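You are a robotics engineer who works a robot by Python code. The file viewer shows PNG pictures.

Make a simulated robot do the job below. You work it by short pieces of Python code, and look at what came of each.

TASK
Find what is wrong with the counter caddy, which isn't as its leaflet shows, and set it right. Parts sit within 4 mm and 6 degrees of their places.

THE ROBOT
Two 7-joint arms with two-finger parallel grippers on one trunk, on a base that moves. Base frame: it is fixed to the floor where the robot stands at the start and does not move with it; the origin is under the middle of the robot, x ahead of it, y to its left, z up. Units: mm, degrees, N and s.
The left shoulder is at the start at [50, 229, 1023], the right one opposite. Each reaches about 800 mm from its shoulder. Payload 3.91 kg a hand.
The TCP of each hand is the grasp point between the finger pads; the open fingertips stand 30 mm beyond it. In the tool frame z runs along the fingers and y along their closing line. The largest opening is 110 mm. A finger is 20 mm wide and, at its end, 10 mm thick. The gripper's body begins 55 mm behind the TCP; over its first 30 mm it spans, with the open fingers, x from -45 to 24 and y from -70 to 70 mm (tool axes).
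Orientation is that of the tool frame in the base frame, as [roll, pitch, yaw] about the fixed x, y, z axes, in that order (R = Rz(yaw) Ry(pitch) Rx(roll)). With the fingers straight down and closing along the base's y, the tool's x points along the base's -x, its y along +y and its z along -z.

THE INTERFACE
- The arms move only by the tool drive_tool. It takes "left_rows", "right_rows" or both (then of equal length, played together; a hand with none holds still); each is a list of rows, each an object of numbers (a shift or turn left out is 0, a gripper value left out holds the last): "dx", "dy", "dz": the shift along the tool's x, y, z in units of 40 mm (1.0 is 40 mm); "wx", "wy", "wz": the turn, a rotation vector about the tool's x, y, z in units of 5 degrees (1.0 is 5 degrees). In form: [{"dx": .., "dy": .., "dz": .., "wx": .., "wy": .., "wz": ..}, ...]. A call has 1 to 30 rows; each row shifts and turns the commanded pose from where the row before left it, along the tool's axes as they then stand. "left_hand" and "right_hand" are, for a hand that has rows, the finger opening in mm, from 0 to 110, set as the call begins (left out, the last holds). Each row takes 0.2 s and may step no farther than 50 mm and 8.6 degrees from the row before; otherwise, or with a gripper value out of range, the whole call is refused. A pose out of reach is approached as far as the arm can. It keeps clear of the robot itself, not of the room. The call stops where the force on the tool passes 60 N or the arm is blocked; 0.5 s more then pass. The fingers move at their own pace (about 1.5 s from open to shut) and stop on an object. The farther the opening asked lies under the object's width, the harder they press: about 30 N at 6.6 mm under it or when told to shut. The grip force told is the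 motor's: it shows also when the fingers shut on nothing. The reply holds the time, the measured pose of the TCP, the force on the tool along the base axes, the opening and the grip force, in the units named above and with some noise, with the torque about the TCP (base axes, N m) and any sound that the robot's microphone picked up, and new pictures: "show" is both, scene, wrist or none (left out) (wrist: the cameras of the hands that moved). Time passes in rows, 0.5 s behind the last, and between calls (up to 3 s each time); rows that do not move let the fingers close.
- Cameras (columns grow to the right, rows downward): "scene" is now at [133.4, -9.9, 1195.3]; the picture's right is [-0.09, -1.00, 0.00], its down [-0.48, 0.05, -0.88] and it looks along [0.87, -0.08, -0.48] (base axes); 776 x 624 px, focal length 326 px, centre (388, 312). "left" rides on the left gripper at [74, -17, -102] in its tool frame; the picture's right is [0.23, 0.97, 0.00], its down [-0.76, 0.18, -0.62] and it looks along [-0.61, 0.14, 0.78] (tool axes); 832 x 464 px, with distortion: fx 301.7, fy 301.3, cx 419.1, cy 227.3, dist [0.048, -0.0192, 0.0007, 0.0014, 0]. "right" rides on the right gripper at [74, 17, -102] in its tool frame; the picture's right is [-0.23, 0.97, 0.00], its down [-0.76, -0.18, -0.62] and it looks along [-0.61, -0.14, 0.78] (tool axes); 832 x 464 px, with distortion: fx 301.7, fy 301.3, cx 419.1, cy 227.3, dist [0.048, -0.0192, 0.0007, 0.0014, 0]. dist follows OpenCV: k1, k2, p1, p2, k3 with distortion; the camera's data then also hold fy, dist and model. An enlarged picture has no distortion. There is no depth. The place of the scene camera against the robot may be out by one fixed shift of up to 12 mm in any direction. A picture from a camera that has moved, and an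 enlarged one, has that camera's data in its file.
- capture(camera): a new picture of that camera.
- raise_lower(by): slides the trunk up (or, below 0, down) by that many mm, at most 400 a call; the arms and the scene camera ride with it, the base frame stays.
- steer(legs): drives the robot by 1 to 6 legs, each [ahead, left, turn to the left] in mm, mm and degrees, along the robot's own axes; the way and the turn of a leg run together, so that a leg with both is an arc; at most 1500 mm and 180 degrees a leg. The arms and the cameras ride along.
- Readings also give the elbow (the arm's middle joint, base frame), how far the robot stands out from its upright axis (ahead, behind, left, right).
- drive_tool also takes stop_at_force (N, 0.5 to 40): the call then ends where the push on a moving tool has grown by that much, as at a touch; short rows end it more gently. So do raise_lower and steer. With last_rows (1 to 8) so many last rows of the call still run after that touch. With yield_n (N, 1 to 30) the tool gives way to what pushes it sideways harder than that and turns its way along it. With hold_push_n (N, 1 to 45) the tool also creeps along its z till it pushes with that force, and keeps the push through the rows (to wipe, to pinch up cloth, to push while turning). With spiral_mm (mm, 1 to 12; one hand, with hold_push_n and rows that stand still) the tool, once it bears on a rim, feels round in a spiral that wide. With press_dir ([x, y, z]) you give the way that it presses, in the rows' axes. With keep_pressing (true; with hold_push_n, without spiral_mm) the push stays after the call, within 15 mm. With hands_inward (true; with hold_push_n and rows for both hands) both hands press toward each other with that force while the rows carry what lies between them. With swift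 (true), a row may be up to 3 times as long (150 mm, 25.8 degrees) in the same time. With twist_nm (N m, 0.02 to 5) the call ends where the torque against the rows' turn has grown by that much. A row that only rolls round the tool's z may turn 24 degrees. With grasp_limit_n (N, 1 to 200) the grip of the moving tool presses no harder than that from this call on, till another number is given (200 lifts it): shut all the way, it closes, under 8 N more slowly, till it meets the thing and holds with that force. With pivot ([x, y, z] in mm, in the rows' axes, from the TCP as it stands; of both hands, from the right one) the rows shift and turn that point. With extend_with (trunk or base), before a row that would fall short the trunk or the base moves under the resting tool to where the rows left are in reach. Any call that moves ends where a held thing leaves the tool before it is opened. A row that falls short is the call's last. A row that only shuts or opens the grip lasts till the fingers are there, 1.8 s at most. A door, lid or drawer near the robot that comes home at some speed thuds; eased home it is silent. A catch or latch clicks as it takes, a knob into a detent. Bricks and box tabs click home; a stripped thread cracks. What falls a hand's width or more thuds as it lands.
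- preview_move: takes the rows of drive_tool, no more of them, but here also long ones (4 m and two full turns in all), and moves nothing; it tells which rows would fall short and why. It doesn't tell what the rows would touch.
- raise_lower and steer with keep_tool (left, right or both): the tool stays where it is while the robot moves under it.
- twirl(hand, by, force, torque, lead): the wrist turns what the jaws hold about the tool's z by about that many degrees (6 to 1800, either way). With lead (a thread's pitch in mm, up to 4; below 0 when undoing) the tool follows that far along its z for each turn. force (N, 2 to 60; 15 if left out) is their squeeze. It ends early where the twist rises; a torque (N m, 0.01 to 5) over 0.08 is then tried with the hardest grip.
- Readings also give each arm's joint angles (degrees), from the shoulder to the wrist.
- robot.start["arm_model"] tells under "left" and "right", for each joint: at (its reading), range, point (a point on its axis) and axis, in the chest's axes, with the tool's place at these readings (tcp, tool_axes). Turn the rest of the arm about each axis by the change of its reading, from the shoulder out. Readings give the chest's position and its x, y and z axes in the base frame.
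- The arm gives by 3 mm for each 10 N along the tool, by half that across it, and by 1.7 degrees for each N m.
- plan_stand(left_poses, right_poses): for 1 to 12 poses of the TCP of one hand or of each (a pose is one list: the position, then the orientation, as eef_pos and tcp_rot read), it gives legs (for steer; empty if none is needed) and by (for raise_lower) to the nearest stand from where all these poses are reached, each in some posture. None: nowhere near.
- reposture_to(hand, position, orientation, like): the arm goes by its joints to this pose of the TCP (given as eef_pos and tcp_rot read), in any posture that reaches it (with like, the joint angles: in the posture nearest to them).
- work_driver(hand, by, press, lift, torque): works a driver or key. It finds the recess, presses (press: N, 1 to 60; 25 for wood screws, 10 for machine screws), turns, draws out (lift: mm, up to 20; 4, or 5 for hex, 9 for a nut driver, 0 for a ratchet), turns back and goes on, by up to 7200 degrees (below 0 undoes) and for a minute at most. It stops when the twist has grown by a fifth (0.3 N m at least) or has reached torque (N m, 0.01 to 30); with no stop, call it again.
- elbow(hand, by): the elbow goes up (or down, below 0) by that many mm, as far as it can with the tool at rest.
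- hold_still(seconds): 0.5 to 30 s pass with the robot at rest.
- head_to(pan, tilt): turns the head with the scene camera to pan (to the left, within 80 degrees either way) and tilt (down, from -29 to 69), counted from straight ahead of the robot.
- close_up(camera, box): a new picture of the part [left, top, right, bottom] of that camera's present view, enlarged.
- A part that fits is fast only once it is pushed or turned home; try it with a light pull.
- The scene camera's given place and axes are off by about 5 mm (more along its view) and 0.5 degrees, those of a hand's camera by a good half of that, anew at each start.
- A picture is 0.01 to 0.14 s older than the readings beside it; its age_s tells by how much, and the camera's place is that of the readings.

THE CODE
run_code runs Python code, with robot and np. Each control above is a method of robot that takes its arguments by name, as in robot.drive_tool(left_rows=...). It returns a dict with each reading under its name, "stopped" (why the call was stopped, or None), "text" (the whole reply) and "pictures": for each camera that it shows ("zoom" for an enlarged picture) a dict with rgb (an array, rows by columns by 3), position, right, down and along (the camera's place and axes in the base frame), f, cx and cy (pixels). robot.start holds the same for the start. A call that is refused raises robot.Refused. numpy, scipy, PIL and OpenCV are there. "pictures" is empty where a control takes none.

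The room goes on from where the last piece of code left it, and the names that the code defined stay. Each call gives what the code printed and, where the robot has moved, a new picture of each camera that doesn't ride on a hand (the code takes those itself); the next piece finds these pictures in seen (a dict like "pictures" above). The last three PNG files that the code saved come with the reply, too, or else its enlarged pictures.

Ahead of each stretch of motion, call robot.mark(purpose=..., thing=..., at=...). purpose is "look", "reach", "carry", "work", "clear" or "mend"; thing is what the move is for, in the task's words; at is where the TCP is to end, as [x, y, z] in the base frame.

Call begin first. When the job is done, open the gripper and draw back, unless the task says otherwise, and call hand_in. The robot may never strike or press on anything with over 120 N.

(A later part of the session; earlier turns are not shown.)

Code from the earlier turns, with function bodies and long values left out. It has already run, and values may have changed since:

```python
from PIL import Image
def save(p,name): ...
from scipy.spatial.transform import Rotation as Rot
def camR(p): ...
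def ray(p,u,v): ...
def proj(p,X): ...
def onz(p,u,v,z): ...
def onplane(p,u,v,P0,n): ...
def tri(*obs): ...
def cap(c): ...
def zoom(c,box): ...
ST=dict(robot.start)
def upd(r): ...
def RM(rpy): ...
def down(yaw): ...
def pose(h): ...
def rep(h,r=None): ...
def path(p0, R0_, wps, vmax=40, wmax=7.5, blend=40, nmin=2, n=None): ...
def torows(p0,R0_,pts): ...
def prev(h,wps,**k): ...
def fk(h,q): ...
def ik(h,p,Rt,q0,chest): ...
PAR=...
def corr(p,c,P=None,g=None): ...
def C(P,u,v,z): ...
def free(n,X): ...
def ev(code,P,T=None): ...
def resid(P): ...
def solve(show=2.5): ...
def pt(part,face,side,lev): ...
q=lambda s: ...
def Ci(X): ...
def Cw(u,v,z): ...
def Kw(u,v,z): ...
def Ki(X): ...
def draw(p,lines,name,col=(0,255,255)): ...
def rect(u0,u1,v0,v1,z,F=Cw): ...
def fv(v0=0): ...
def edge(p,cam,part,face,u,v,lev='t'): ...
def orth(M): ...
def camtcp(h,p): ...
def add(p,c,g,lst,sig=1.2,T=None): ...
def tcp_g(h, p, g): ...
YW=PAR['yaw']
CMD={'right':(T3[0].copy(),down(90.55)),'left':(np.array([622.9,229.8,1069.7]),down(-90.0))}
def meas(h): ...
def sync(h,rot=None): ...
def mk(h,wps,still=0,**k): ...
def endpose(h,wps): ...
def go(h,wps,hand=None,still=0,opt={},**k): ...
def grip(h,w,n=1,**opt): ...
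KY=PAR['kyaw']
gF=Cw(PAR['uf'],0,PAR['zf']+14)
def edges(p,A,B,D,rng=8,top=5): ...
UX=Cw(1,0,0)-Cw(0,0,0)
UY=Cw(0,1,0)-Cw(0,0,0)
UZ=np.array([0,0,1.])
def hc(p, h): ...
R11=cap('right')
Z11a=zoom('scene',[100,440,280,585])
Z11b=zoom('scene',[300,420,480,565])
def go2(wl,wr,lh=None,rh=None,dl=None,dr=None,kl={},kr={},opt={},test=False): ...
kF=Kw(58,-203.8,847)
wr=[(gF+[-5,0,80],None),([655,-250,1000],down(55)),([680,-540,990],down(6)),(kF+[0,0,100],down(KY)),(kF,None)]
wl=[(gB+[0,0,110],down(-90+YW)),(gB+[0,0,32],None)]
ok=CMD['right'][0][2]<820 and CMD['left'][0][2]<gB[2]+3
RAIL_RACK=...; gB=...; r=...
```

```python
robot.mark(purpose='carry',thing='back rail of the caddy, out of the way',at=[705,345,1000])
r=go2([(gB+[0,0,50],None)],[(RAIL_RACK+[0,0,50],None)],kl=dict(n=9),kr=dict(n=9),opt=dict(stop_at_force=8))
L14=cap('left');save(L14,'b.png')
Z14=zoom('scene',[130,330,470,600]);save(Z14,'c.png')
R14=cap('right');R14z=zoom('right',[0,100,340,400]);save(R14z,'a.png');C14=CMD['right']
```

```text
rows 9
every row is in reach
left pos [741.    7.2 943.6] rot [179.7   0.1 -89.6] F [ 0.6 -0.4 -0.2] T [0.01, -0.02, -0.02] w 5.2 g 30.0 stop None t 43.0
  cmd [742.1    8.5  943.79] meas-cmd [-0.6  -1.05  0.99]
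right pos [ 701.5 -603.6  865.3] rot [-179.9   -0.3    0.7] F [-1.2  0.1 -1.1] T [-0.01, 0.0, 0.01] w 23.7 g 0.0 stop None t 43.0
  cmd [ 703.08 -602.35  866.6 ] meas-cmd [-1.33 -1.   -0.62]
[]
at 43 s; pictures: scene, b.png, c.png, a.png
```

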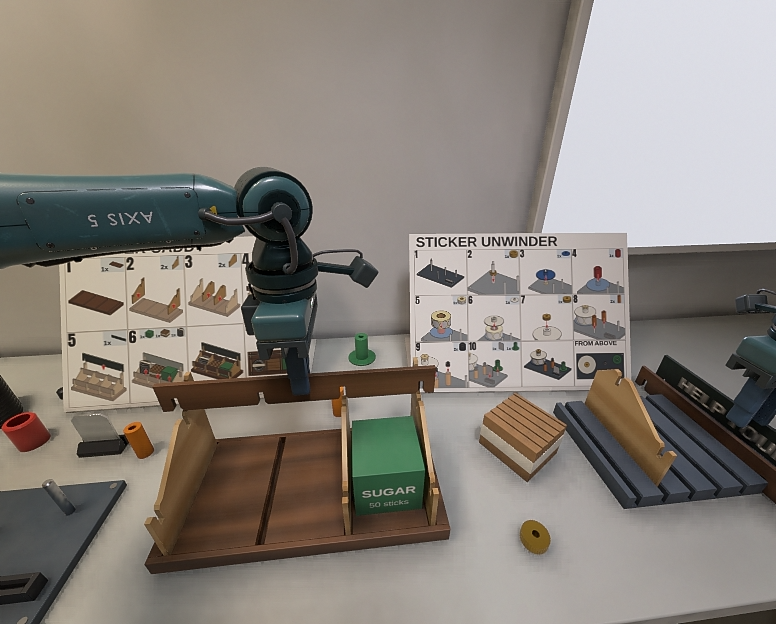

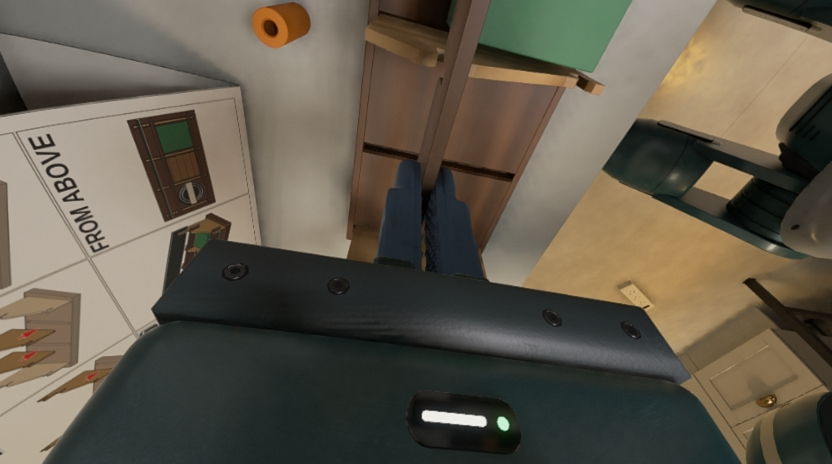

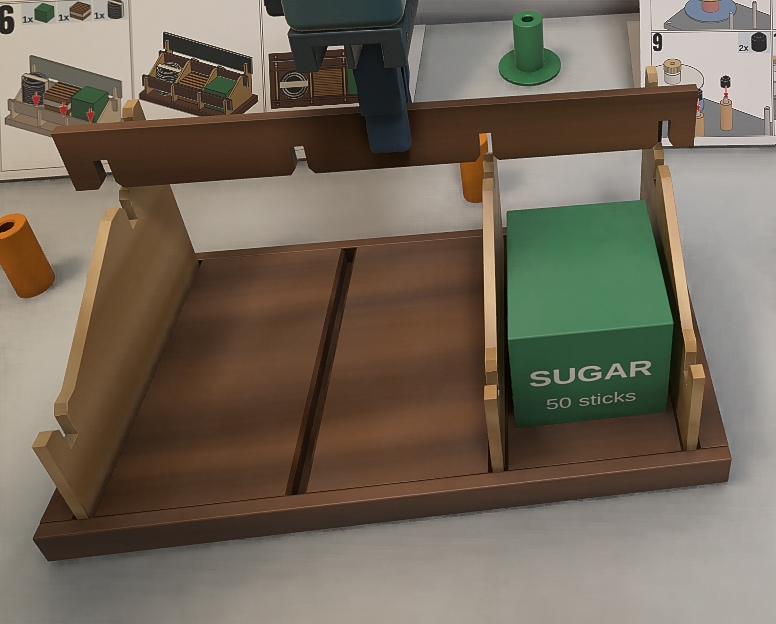

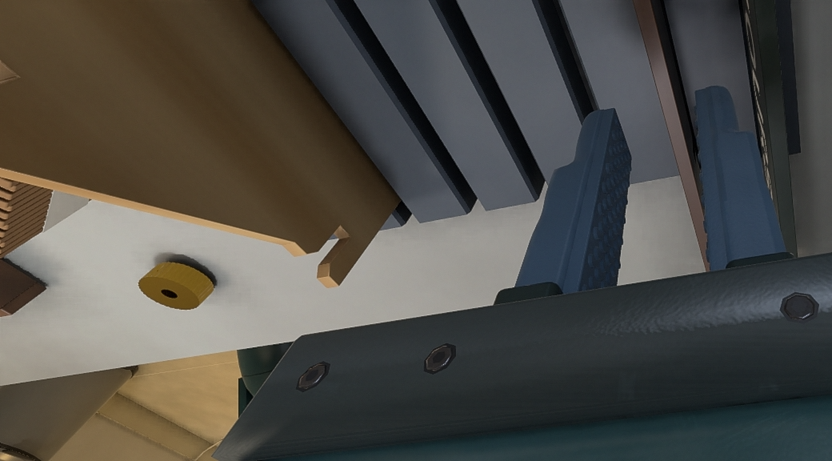

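```python
gD=Kw(94,-51.8,873)
robot.mark(purpose='reach',thing='missing divider in the rack',at=gD.tolist())
wl=[(gB+[-8,0,105],None),([705,345,1005],None)]
wr=[([706,-600,945],None),(gD+[0,0,78],None),(gD+[0,0,45],None)]
r=go2(wl,wr,rh=28,kl=dict(blend=40),kr=dict(blend=50,vmax=30))
R15=cap('right');R15z=zoom('right',[200,0,620,290]);p=hc(R15z,'right');C15=CMD['right']
PROF=[(0,0),(0,75),(6,75),(9.5,71),(9.5,55),(16.3,55),(16.3,71),(19.5,75),(25,75),(93,115),(101,115),(104.5,111),(104.5,95.5),(111.3,95.5),(111.3,111),(114.5,115),(121,115),(150,90),(150,0),(0,0)]
draw(p,[[Kw(14.4+a_,-51.8+s,763.4+b_) for a_,b_ in PROF] for s in(-2.9,2.9)],'a.png')
save(R15z,'b.png')
Z15=zoom('scene',[560,330,740,510]);save(Z15,'c.png')
```

```text
rows 12
every row is in reach
left pos [ 704.1  345.1 1004.4] rot [179.8   0.  -89.6] F [ 0.   0.3 -0.3] T [0.01, 0.0, -0.01] w 5.2 g 30.5 stop None t 46.0
  cmd [ 705.  345. 1005.] meas-cmd [-0.88 -0.21  0.27]
right pos [ 736.8 -450.3  916.5] rot [-179.9   -0.3    0.7] F [ 0.7 -0.6 -0.2] T [0.01, -0.03, -0.05] w 28.1 g 0.0 stop None t 46.0
  cmd [ 737.54 -449.99  918.  ] meas-cmd [-1.37 -0.76 -0.61]
[]
at 46 s; pictures: scene, a.png, b.png, c.png
```

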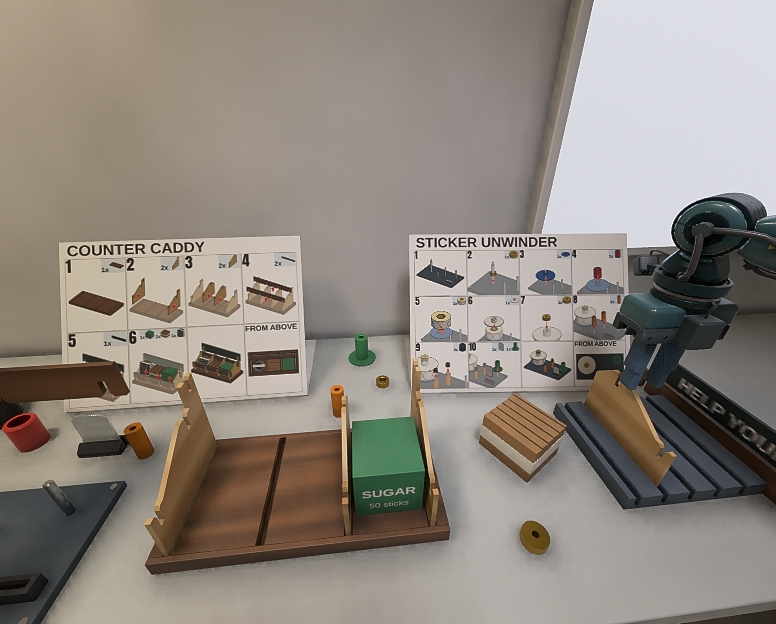

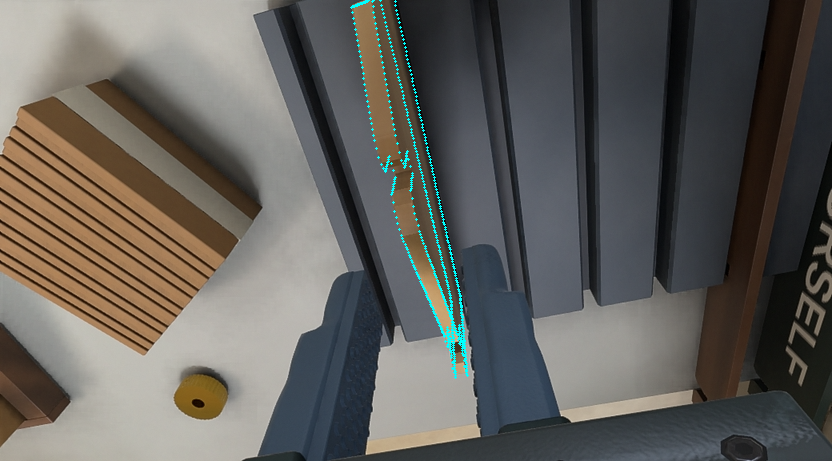

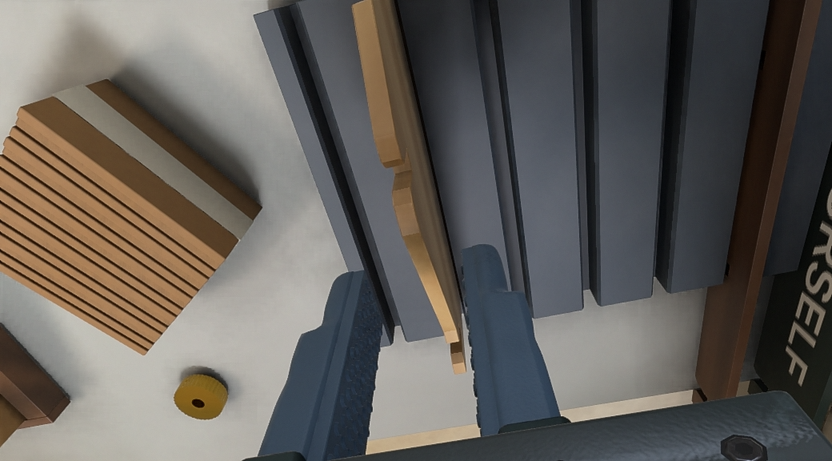

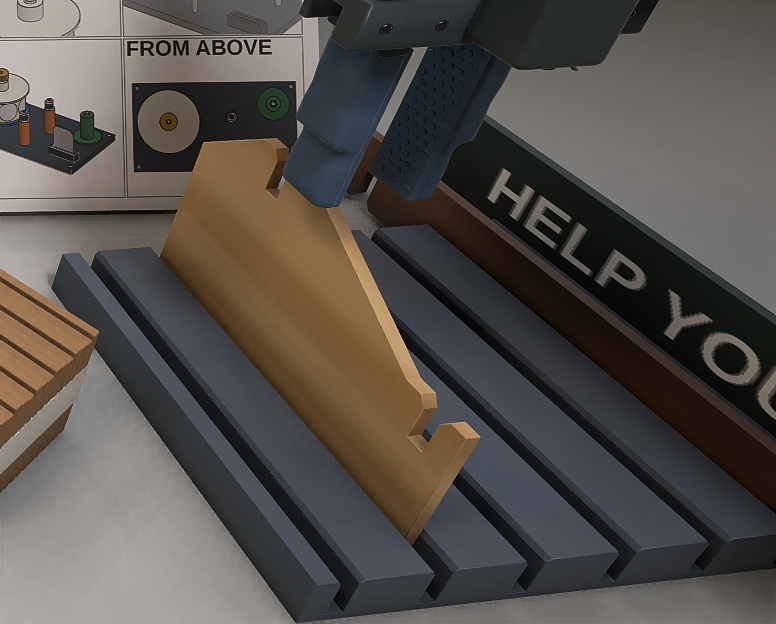

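```python
Z15g=zoom('scene',[190,425,350,553]);Z15s=zoom('scene',[460,385,590,490])
R15s=zoom('right',[120,0,380,200])
r=go('right',[(gD,None)],hand=18,vmax=18)
r=grip('right',0)
R16=cap('right')
dH=Cw(81.8+4.6,50,782.4+109.6+12)
if np.linalg.norm(ST['right_contact_force'])<10:
    robot.mark(purpose='carry',thing='missing divider, to its groove in the caddy',at=(dH-[0,0,26]).tolist())
    w=[(gD+[0,0,100],None),([675,-300,1040],None),([665,-100,1040],None),(dH+[-10,0,125],down(YW)),(dH+[0,0,50],None),(dH,None)]
    r=prev('right',w,blend=50,vmax=36)
    if 'every row is in reach' in r['text']:
        r=go('right',w,blend=50,vmax=36)
R17=cap('right');R17z=zoom('right',[200,0,620,290]);p=hc(R17z,'right');C17=CMD['right'];P=PAR
draw(p,[rect(P['gu0'],P['gu1'],44.9,55.1,782.4),rect(0,P['bd'],-170,170,782.4)],'a.png')
Z17=zoom('scene',[190,425,350,553]);save(Z17,'c.png')
R17y=zoom('right',[300,0,460,90]);save(R17y,'b.png')
```

```text
right pos [ 736.6 -449.5  871.2] rot [-179.9   -0.3    0.7] F [ 0.1  0.2 -0.7] T [0.02, 0.03, 0.0] w 18.1 g 0.1 stop None t 47.3
  cmd [ 737.54 -449.99  873.  ] meas-cmd [-1.09 -0.14 -0.93] []
right pos [ 736.5 -449.6  871.2] rot [-179.9   -0.3    0.7] F [-0.8  0.1  0.6] T [-0.01, -0.04, 0.04] w 5.4 g 29.4 stop None t 47.9
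[]
every row is in reach
STOPPED stopped in row 4 (right hand): the held thing left the tool; the commanded pose is now the measured one
right pos [ 733.7 -440.4  958.1] rot [-179.9   -0.4    0.7] F [ 0.  -0.7 -1. ] T [0.01, -0.03, 0.02] w 0.0 g 23.9 stop stopped in row 4 (right hand): the held thing left the tool; the commanded pose is now the measured one t 49.0
  cmd [ 733.36 -440.62  959.14] meas-cmd [0. 0. 0.] []
at 49 s; pictures: scene, a.png, c.png, b.png
```

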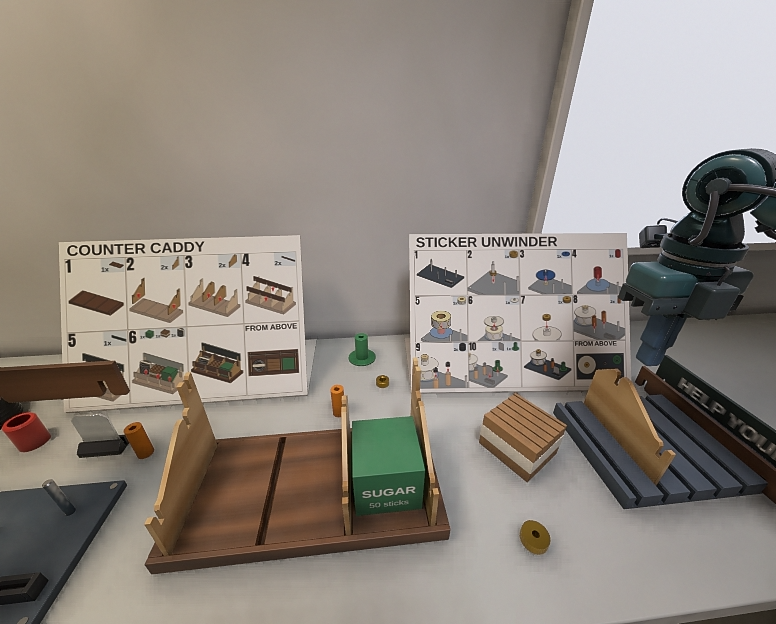

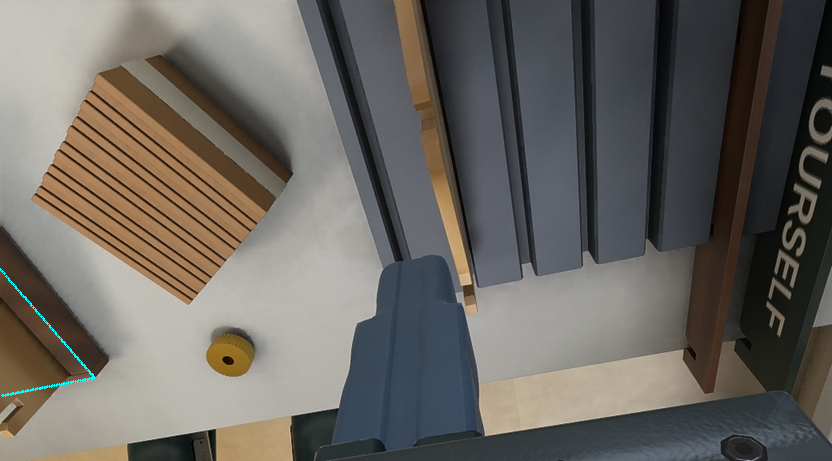

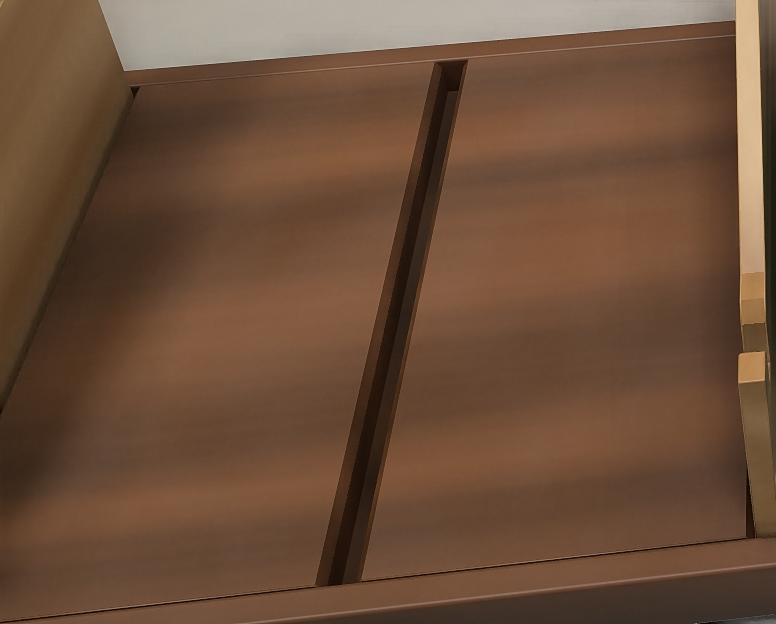

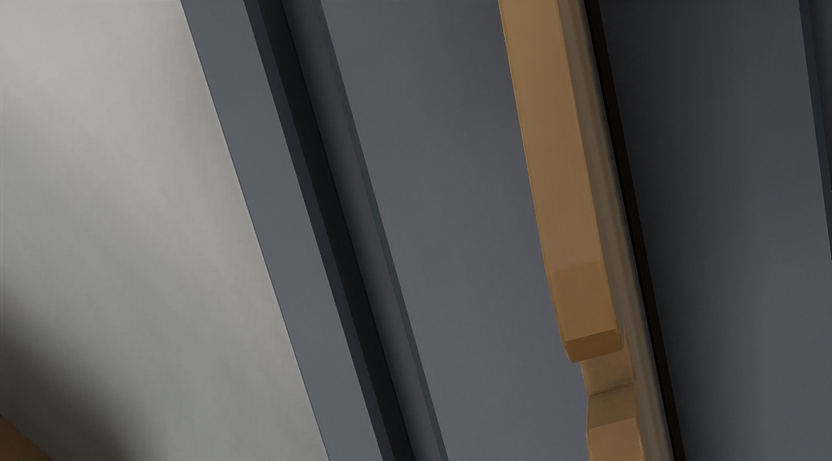

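```python
print(r['text'])
Z18=zoom('scene',[560,330,740,510]);save(Z18,'c.png')
save(R16,'a.png')
a_=Z15['rgb'].astype(int);b_=Z18['rgb'].astype(int)
Image.fromarray(np.dstack([a_.mean(2),b_.mean(2),b_.mean(2)]).astype(np.uint8)).save('b.png')
print(Z15['position'],Z18['position'])
for pp,qq in path(gD,down(KY),w,blend=50,vmax=36)[:6]:print(pp-gD)
```

```text
time: 49.0
left_eef_pos: [704.1, 345.0, 1004.4]
left_tcp_rot: [179.8, 0.0, -89.6]
left_contact_force: [0.3, 0.2, -0.9]
left_ft_torque: [-0.03, 0.02, 0.03]
left_width: 5.2
left_gripper_force: 29.8
left_joint angles: [123.0, 70.4, -99.7, 95.8, -76.3, 110.3, -62.6]
left_elbow: [444.4, 453.7, 1087.4]
right_eef_pos: [733.7, -440.4, 958.1]
right_tcp_rot: [-179.9, -0.4, 0.7]
right_contact_force: [0.0, -0.7, -1.0]
right_ft_torque: [0.01, -0.03, 0.02]
right_width: 0.0
right_gripper_force: 23.9
right_joint angles: [124.9, 65.9, -112.0, 95.8, -75.4, 98.4, 27.7]
right_elbow: [464.4, -564.3, 1099.9]
right joints allow a turn about the tool's z of: [140.0, -200.0]
trunk travel left (down, up): [-243.0, 260.0]
robot x, y, heading: [289.0, -59.9, 0.0]
stands out: [543.0, 295.0, 576.0, 570.0]
chest position: [291.1, -59.9, 1023.5]
chest axes: [[1.0, -0.0014, 0.0001], [0.0014, 1.0, -0.0003], [-0.0001, 0.0003, 1.0]]
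head pan, tilt: [-5.4, 28.7]
stopped in row 4 (right hand): the held thing left the tool; the commanded pose is now the measured one
[ 425.2  -70.1 1196. ] [ 425.1  -70.  1195.3]
[ 0.    0.   11.59]
[ 0.    0.   34.77]
[-0.68  1.63 68.35]
[-5.24 12.58 95.18]
[-14.11  33.84 114.52]
[-26.27  63.   128.14]
at 49 s; pictures: c.png, a.png, b.png
```

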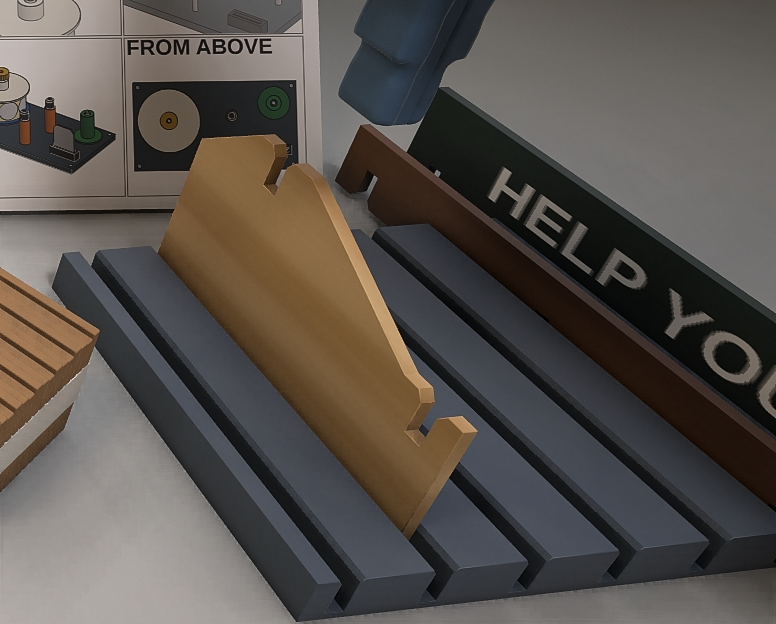

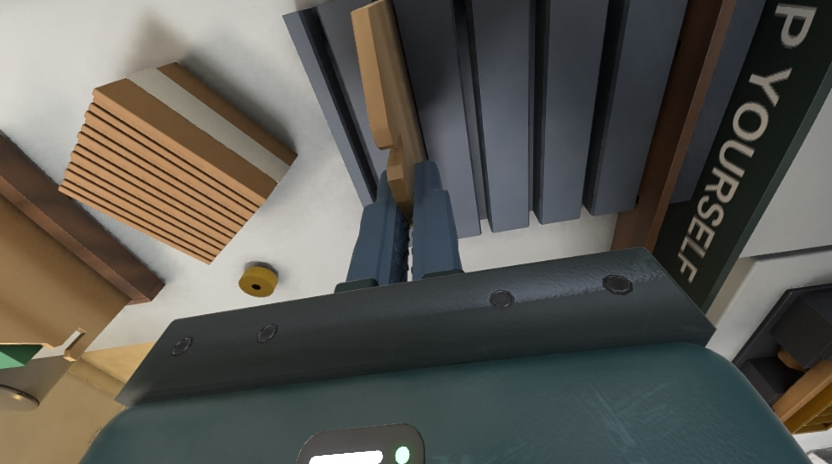

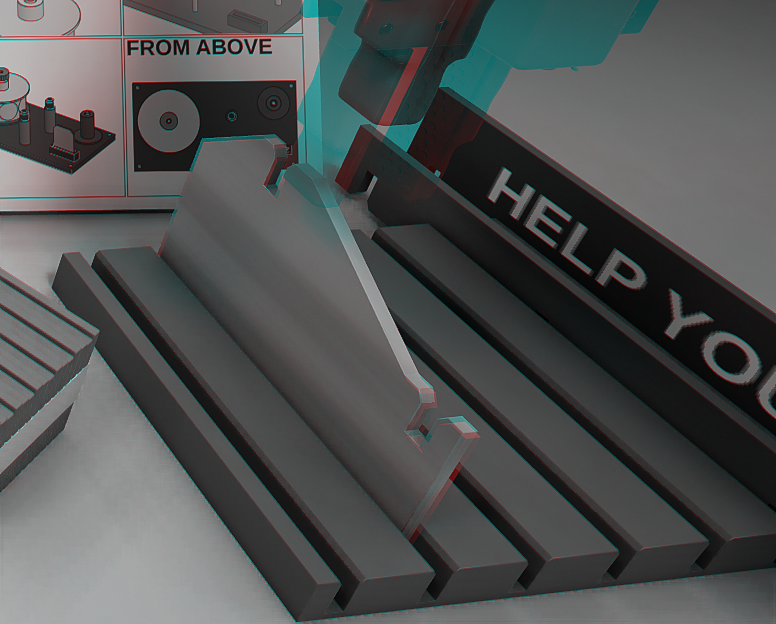

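```python
p=hc(R17z,'right')
print(CMD['right'][0],CMD['right'][1].as_euler('xyz',degrees=True),camtcp('right',R17z)[1].as_euler('xyz',degrees=True))
for k in(2,3):print('slot',k,edges(p,Kw(30,-13.8-38*k,783.3),Kw(120,-13.8-38*k,783.3),UY))
print('front',edges(p,Kw(0,-100,783.3),Kw(0,-118,783.3),UX,5,2))
def hc2(p,h,c):
    q_=dict(p);q_['position']=p['position']+c[0]-camtcp(h,p)[0];return corr(q_,h)
p5=hc2(R15z,'right',C15)
for k in(2,3):print('slot before',k,edges(p5,Kw(30,-13.8-38*k,783.3),Kw(120,-13.8-38*k,783.3),UY))
print('front before',edges(p5,Kw(0,-100,783.3),Kw(0,-118,783.3),UX,5,2))
for nm,Z in(('before',Z15),('now',Z18)):
    s=corr(Z,'scene')
    print(nm,'back edge',edges(s,Kw(164.4,-48.9,815),Kw(164.4,-48.9,845),UX,6,1),'back slope',edges(s,Kw(160,-48.9,857.2),Kw(140,-48.9,874.5),UZ,5,1),'front slope',edges(s,Kw(50,-54.7,844.6),Kw(80,-54.7,862.3),UZ,3,1),'front edge',edges(s,Kw(14.4,-54.7,800),Kw(14.4,-54.7,830),UX,2.5,1),'rack back',edges(s,Kw(169,-22,783.3),Kw(169,-42,783.3),UX,4,1))
z=zoom('scene',[635,435,695,495]);save(z,'a.png')
z=zoom('scene',[565,365,635,425]);save(z,'b.png')
```

```text
[ 733.36 -440.62  959.14] [-179.9   -0.4    0.7] [-179.91   -0.13    0.52]
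slot 2 [(-5.05, 1.72), (-3.4, 0.91), (-1.5, 2.12), (4.25, 0.56), (5.3, 1.55)]
slot 3 [(-4.95, 1.16), (-2.9, 1.2), (1.15, 2.26), (4.6, 0.86), (5.45, 1.64)]
front [(-0.25, 0.66), (0.95, 0.1)]
slot before 2 [(-4.95, 1.99), (-3.35, 0.94), (-2.6, 0.31), (-1.8, 2.38), (5.4, 1.8)]
slot before 3 [(-4.8, 1.26), (-2.7, 1.36), (1.3, 2.66), (4.75, 0.98), (5.55, 1.85)]
front before [(1.45, 0.74), (2.55, 0.1)]
before back edge [(0.65, 1.18)] back slope [(0.75, 3.76)] front slope [(-0.75, 3.27)] front edge [(0.9, 2.67)] rack back [(0.9, 0.85)]
now back edge [(2.35, 1.34)] back slope [(2.3, 3.52)] front slope [(-1.45, 3.02)] front edge [(2.2, 0.58)] rack back [(0.85, 0.75)]
at 49 s; pictures: a.png, b.png
```

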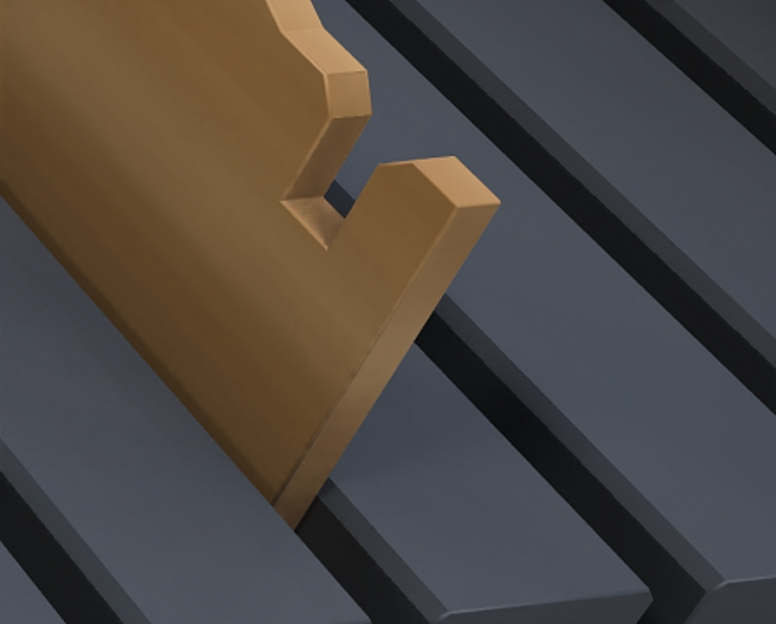

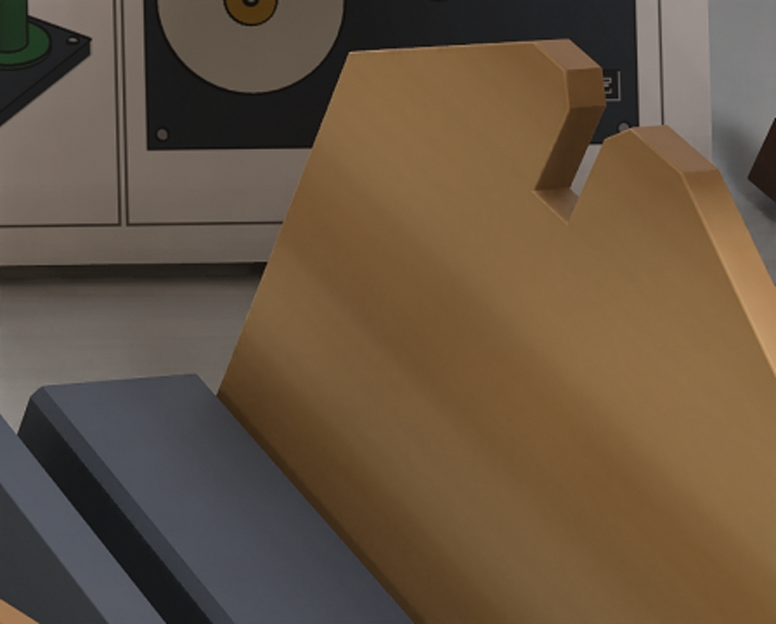

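```python
gD=Kw(95.5,-51.6,861)
robot.mark(purpose='mend',thing='missing divider, gripped anew after it slipped',at=gD.tolist())
r=go('right',[(gD+[0,0,62],down(KY)),(gD,None)],hand=28,vmax=14,blend=12)
R19=cap('right')
r=grip('right',0,n=4)
R20=cap('right');Z20=zoom('scene',[560,330,740,510])
if np.linalg.norm(ST['right_contact_force'])<8:
    robot.mark(purpose='carry',thing='missing divider, to its groove in the caddy',at=Cw(86,50,865).tolist())
    r=go('right',[(gD+[0,0,32],None)],vmax=5,opt=dict(stop_at_force=10))
R21=cap('right');save(R21,'a.png');save(R20,'b.png');C21=CMD['right']
Z21=zoom('scene',[560,330,740,510]);save(Z21,'c.png')
```

```text
right pos [ 740.1 -450.4  861.6] rot [-179.9   -0.3    0.7] F [0.5 0.  0.4] T [0.02, 0.02, -0.03] w 27.8 g 0.0 stop None t 52.3
  cmd [ 739.04 -449.78  861.  ] meas-cmd [ 0.15 -0.23  0.82] []
right pos [ 740.2 -450.4  861.5] rot [-179.9   -0.3    0.7] F [ 0.4  0.  -0.4] T [-0.07, 0.01, 0.01] w 5.5 g 29.7 stop None t 53.6
[]
right pos [ 740.1 -450.9  891.9] rot [-179.9   -0.2    0.7] F [-0.9  0.  -0.3] T [0.01, 0.01, 0.0] w 5.5 g 30.2 stop None t 55.8
  cmd [ 739.04 -449.78  893.  ] meas-cmd [ 0.49 -0.66 -0.  ] []
at 56 s; pictures: scene, a.png, b.png, c.png
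```

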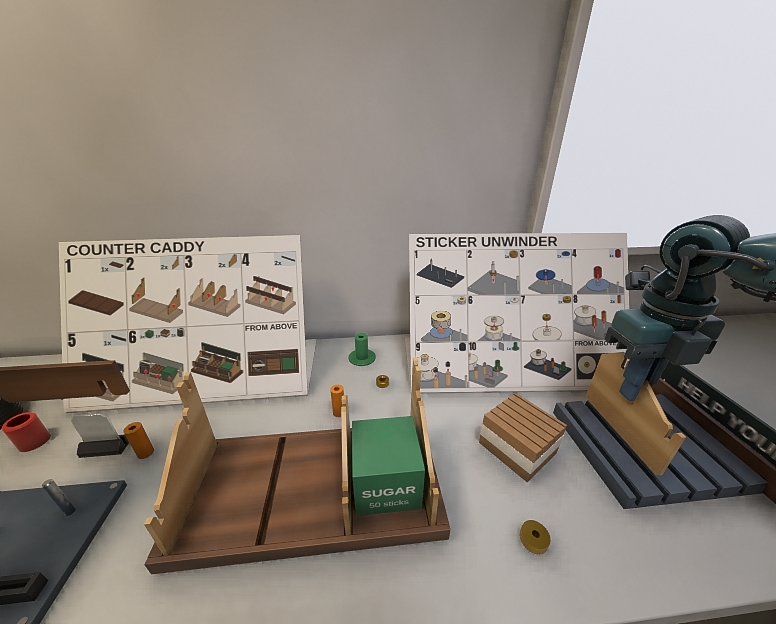

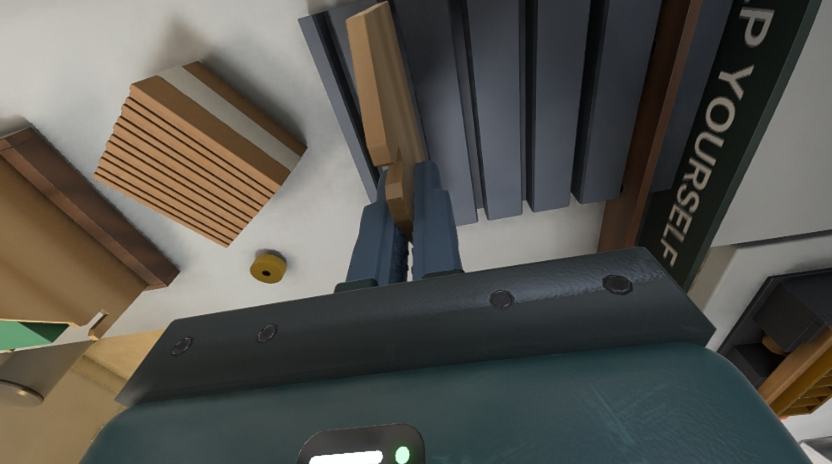

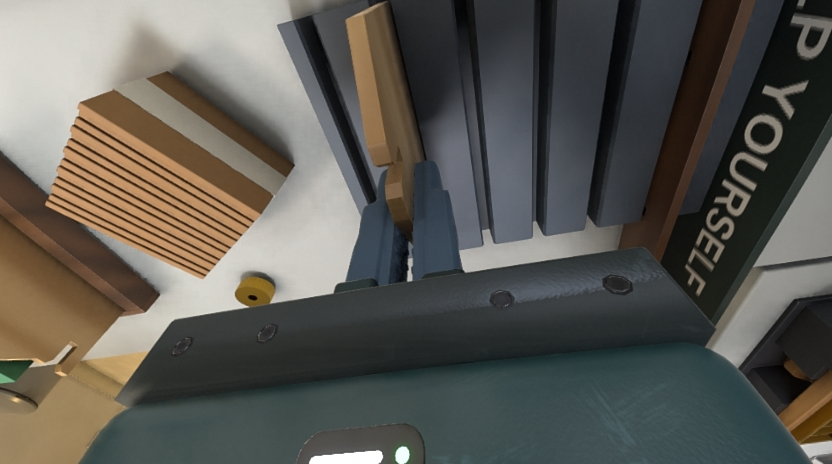

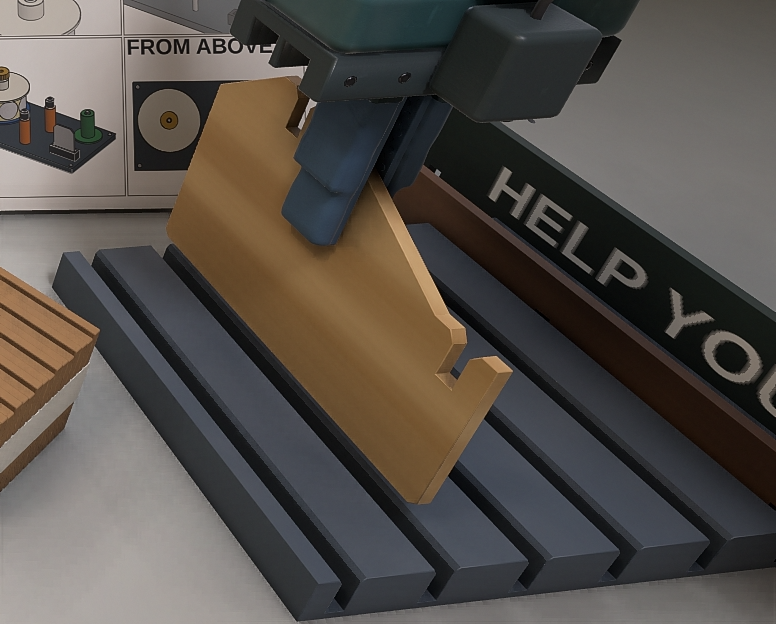

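```python
def rots(h):
    f=Rot.from_matrix(orth(np.array(ST['chest axes']).T@fk(h,ST[h+'_joint angles'])[1]))
    print('rot read',ST[h+'_tcp_rot'],'cam',camtcp(h,cap(h))[1].as_euler('xyz',degrees=True),'fk',f.as_euler('xyz',degrees=True),'cmd',CMD[h][1].as_euler('xyz',degrees=True))
rots('right')
R21s=zoom('right',[70,50,330,260]);R21y=zoom('right',[300,0,480,240])
dH=Cw(86.6,50,782.4+97.6+10)
w=[(gD+[-10,5,110],None),([680,-300,1025],None),([668,-100,1025],None),(dH+[-10,0,125],down(YW)),(dH+[0,0,50],None),(dH,None)]
r=prev('right',w,blend=50,vmax=30)
if 'every row is in reach' in r['text']:
    r=go('right',w,blend=50,vmax=30)
rots('right')
R22=cap('right');R22z=zoom('right',[200,0,620,290]);p=hc(R22z,'right');C22=CMD['right'];P=PAR
draw(p,[rect(P['gu0'],P['gu1'],44.9,55.1,782.4),rect(0,P['bd'],-170,170,782.4)],'a.png')
Z22=zoom('scene',[180,400,360,560]);save(Z22,'c.png')
R22y=zoom('right',[300,0,460,90]);save(R22y,'b.png')
```

```text
rot read [-179.9, -0.2, 0.7] cam [-179.96   -0.01    0.57] fk [-179.88   -0.12    0.51] cmd [180.     0.     0.58]
every row is in reach
right pos [715.4  57.6 889.4] rot [179.9   0.2   0.6] F [ 0.4  0.  -0.8] T [0.0, -0.03, 0.0] w 5.5 g 29.9 stop None t 61.7
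  cmd [713.5   58.22 890.  ] meas-cmd [ 1.29 -0.29  0.51] []
rot read [179.9, 0.2, 0.6] cam [179.89   0.2    0.64] fk [179.96   0.27   0.68] cmd [180.     0.     0.56]
at 62 s; pictures: scene, a.png, c.png, b.png
```

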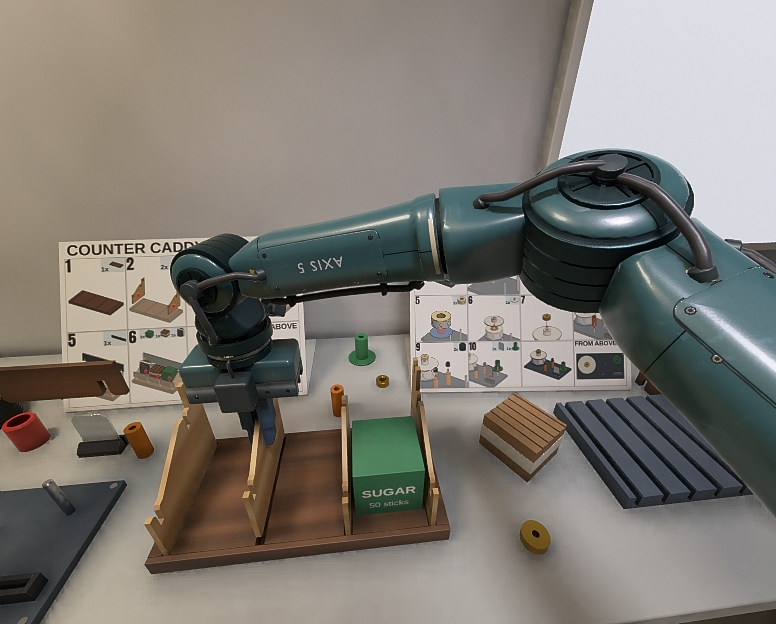

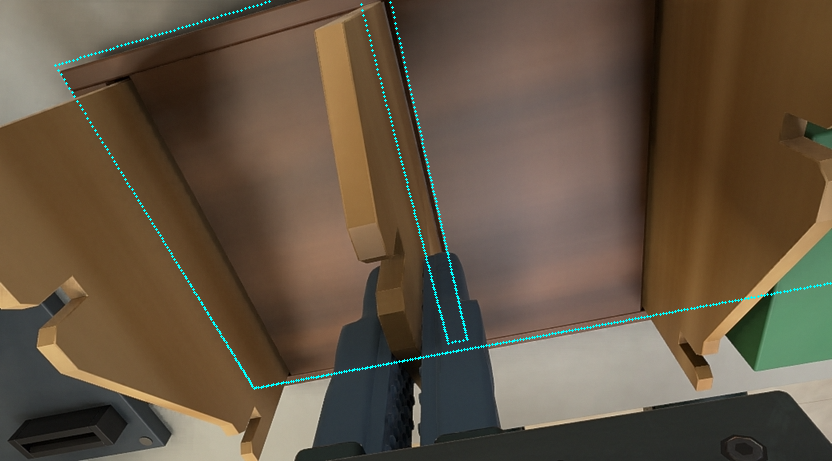

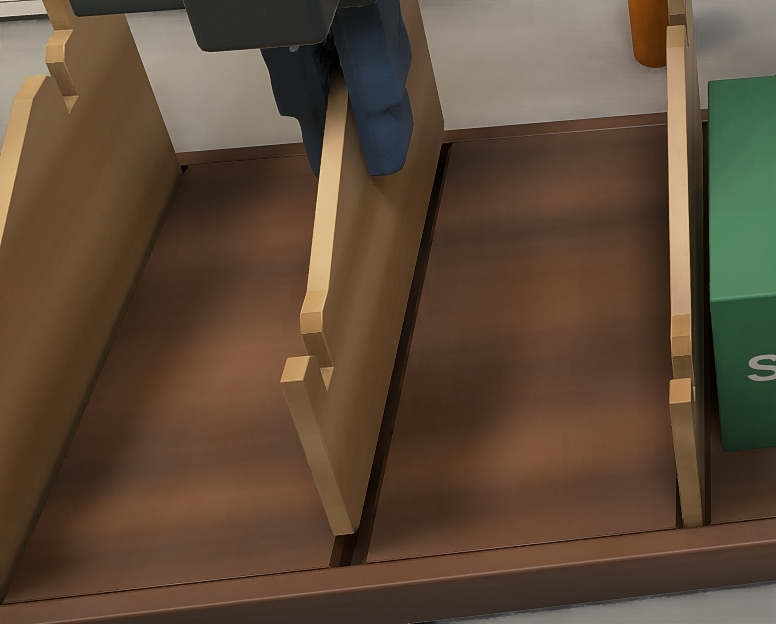

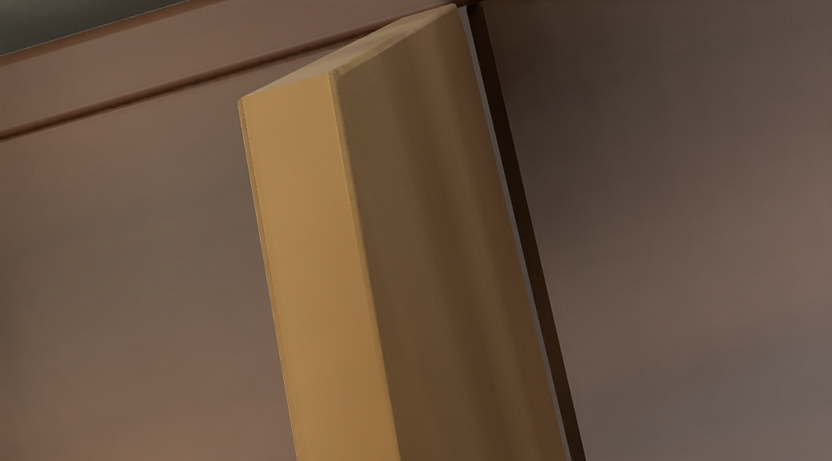

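```python
p=hc(R22y,'right');pz=hc(R22z,'right')
print('groove back end',Ci(onz(p,478,2,782.4)),Ci(onz(p,150,90,782.4)),'groove side',Ci(onz(p,585,460,782.4)))
print('div back bottom corner',Ci(onz(p,456,5,796)),'bottom edge',Ci(onz(p,559,460,792.4)),'back top',Ci(onz(p,333,70,882.4)),Ci(onz(p,238,99,882.4)))
print('front lip',edges(pz,Cw(0,-30,782.4),Cw(0,20,782.4),UX,10,4))
s=corr(Z22,'scene')
print('scene: groove front',Ci(onz(s,330,567,782.4)),Ci(onz(s,365,564,782.4)),'div front top',Ci(onz(s,280,383,867.4)),Ci(onz(s,305,381,867.4)),'front low',Ci(onz(s,333,535,796)),Ci(onz(s,353,534,796)),'other div',Ci(onz(s,669,404,843.5)),Ci(onz(s,692,402,843.5)))
```

```text
groove back end [154.57  45.76 782.4 ] [155.12  82.45 782.4 ] groove side [107.97  45.51 782.4 ]
div back bottom corner [155.14  46.92 796.  ] bottom edge [111.12  47.74 792.4 ] back top [155.74  46.99 882.4 ] [155.66  52.64 882.4 ]
front lip [(-2.45, 0.97), (-1.4, 0.2), (3.5, 1.09), (4.4, 1.01)]
scene: groove front [  6.68  54.86 782.4 ] [  6.42  44.95 782.4 ] div front top [  8.3   51.77 867.4 ] [  8.17  45.46 867.4 ] front low [  8.05  51.79 796.  ] [  7.72  46.17 796.  ] other div [  6.82 -46.77 843.5 ] [  6.71 -53.05 843.5 ]
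at 62 s; pictures: none, as the robot has not moved
```

```python
r=go('right',[(Cw(85.5,50.8,885),None),(Cw(85.5,50.8,864.5),None)],vmax=3,blend=2,still=2,opt=dict(stop_at_force=6))
Z23=zoom('scene',[180,400,360,560]);save(Z23,'c.png')
R23=cap('right');save(R23,'a.png')
s=corr(Z23,'scene');draw(s,[[Cw(6.8+a_,v_+sg,768.5+b_) for a_,b_ in PROF[1:9]] for sg in(-3,3) for v_ in(50,-50)],'b.png')
```

```text
STOPPED stopped in row 12 (right hand): the force on the tool changed by as much as was asked; the commanded pose now lies on the row's line, as far along as the tool got
right pos [713.4  57.9 867.5] rot [179.9  -0.1   0.5] F [ 0.1 -0.9  0.3] T [0.0, -0.03, -0.02] w 5.5 g 30.1 stop stopped in row 12 (right hand): the force on the tool changed by as much as was asked; the commanded pose now lies on the row's line, as far along as the tool got t 64.6
  cmd [712.6   58.82 867.5 ] meas-cmd [0. 0. 0.] []
at 65 s; pictures: scene, c.png, a.png, b.png
```

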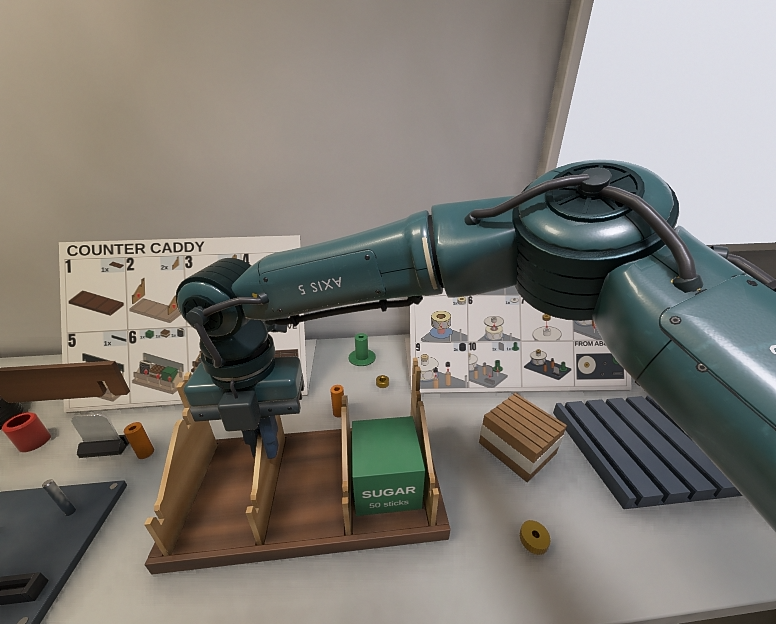

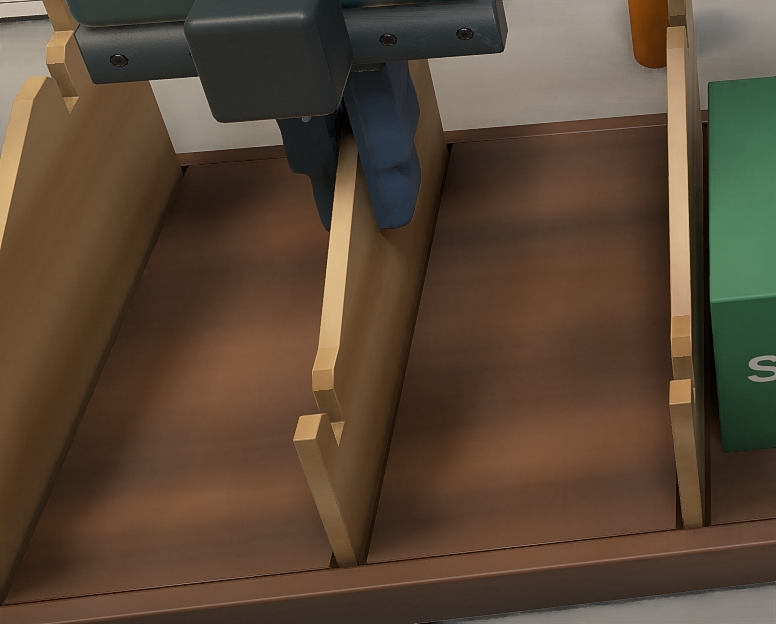

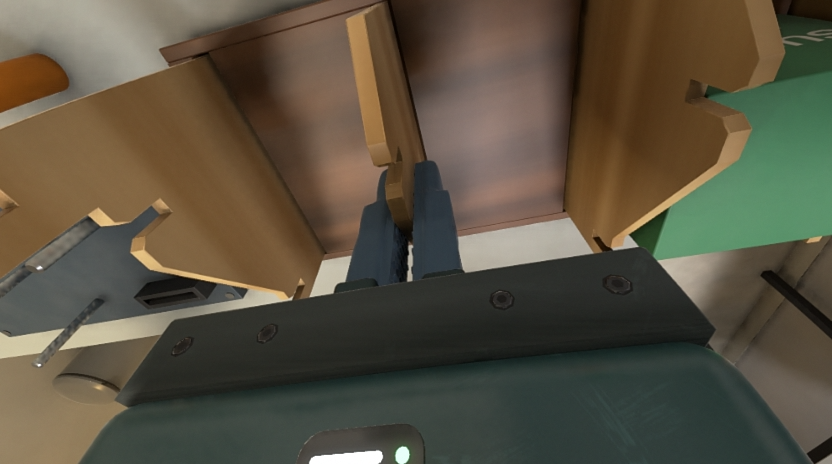

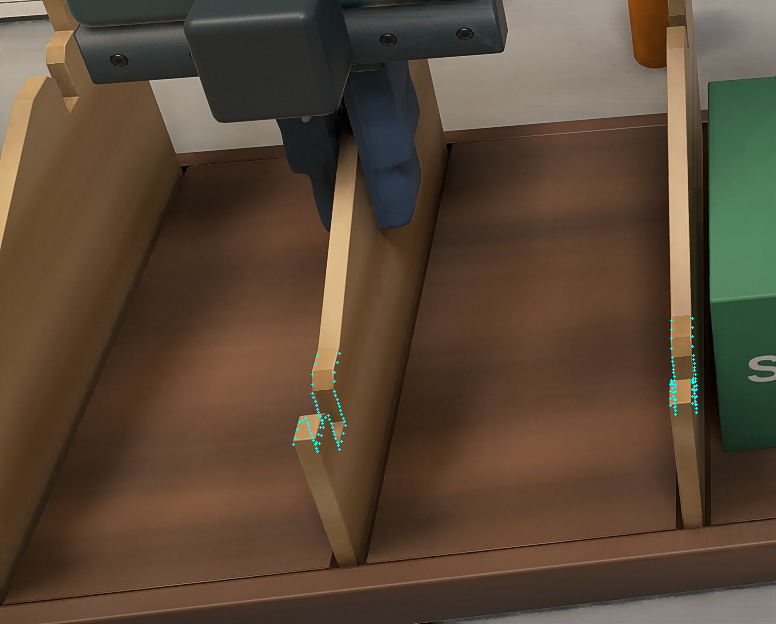

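```python
CMD['right']=(CMD['right'][0],down(YW))
def sync(h,rot=None): CMD[h]=(meas(h),rot if rot is not None else (CMD[h][1] if "row's line" in str(ST['stopped']) else pose(h)[1]))
p0=CMD['right'][0].copy()
robot.mark(purpose='clear',thing='divider of the caddy',at=(p0+[0,0,100]).tolist())
r=grip('right',24)
R24=cap('right')
robot.mark(purpose='carry',thing='back rail, back into the caddy',at=gB.tolist())
wr=[(p0+[0,0,115],None),([705,-300,975],None),(RAIL_RACK+[0,0,125],down(KY)),(RAIL_RACK+[0,0,32],None)]
wl=[(gB+[-6,0,108],None),(gB+[0,0,48],None)]
r=go2(wl,wr,dl='end',kl=dict(blend=30,vmax=32),kr=dict(blend=50))
L25=cap('left');L25z=zoom('left',[280,0,680,222]);save(L25z,'a.png')
Z25a=zoom('scene',[140,350,300,478]);save(Z25a,'b.png')
Z25b=zoom('scene',[300,340,460,468]);save(Z25b,'c.png')
R25=cap('right');R25z=zoom('right',[250,0,650,222])
```

```text
right pos [713.4  57.9 867.5] rot [179.9  -0.1   0.5] F [-0.1 -0.2 -0.1] T [0.0, -0.01, 0.02] w 23.6 g 0.0 stop None t 65.1
[]
rows 24
every row is in reach
left pos [741.6   8.8 942.1] rot [179.8   0.  -89.6] F [ 1.  -0.3 -0.5] T [-0.04, 0.01, -0.03] w 5.2 g 29.7 stop None t 71.0
  cmd [742.1    8.5  941.79] meas-cmd [ 0.16 -0.04  0.81]
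right pos [ 703.2 -602.2  849.2] rot [179.9  -0.1   0.5] F [ 0.5 -0.6  0.7] T [0.0, 0.01, -0.02] w 23.6 g 0.0 stop None t 71.0
  cmd [ 703.08 -602.35  848.6 ] meas-cmd [0.44 0.64 1.07]
[]
at 71 s; pictures: scene, a.png, b.png, c.png
```

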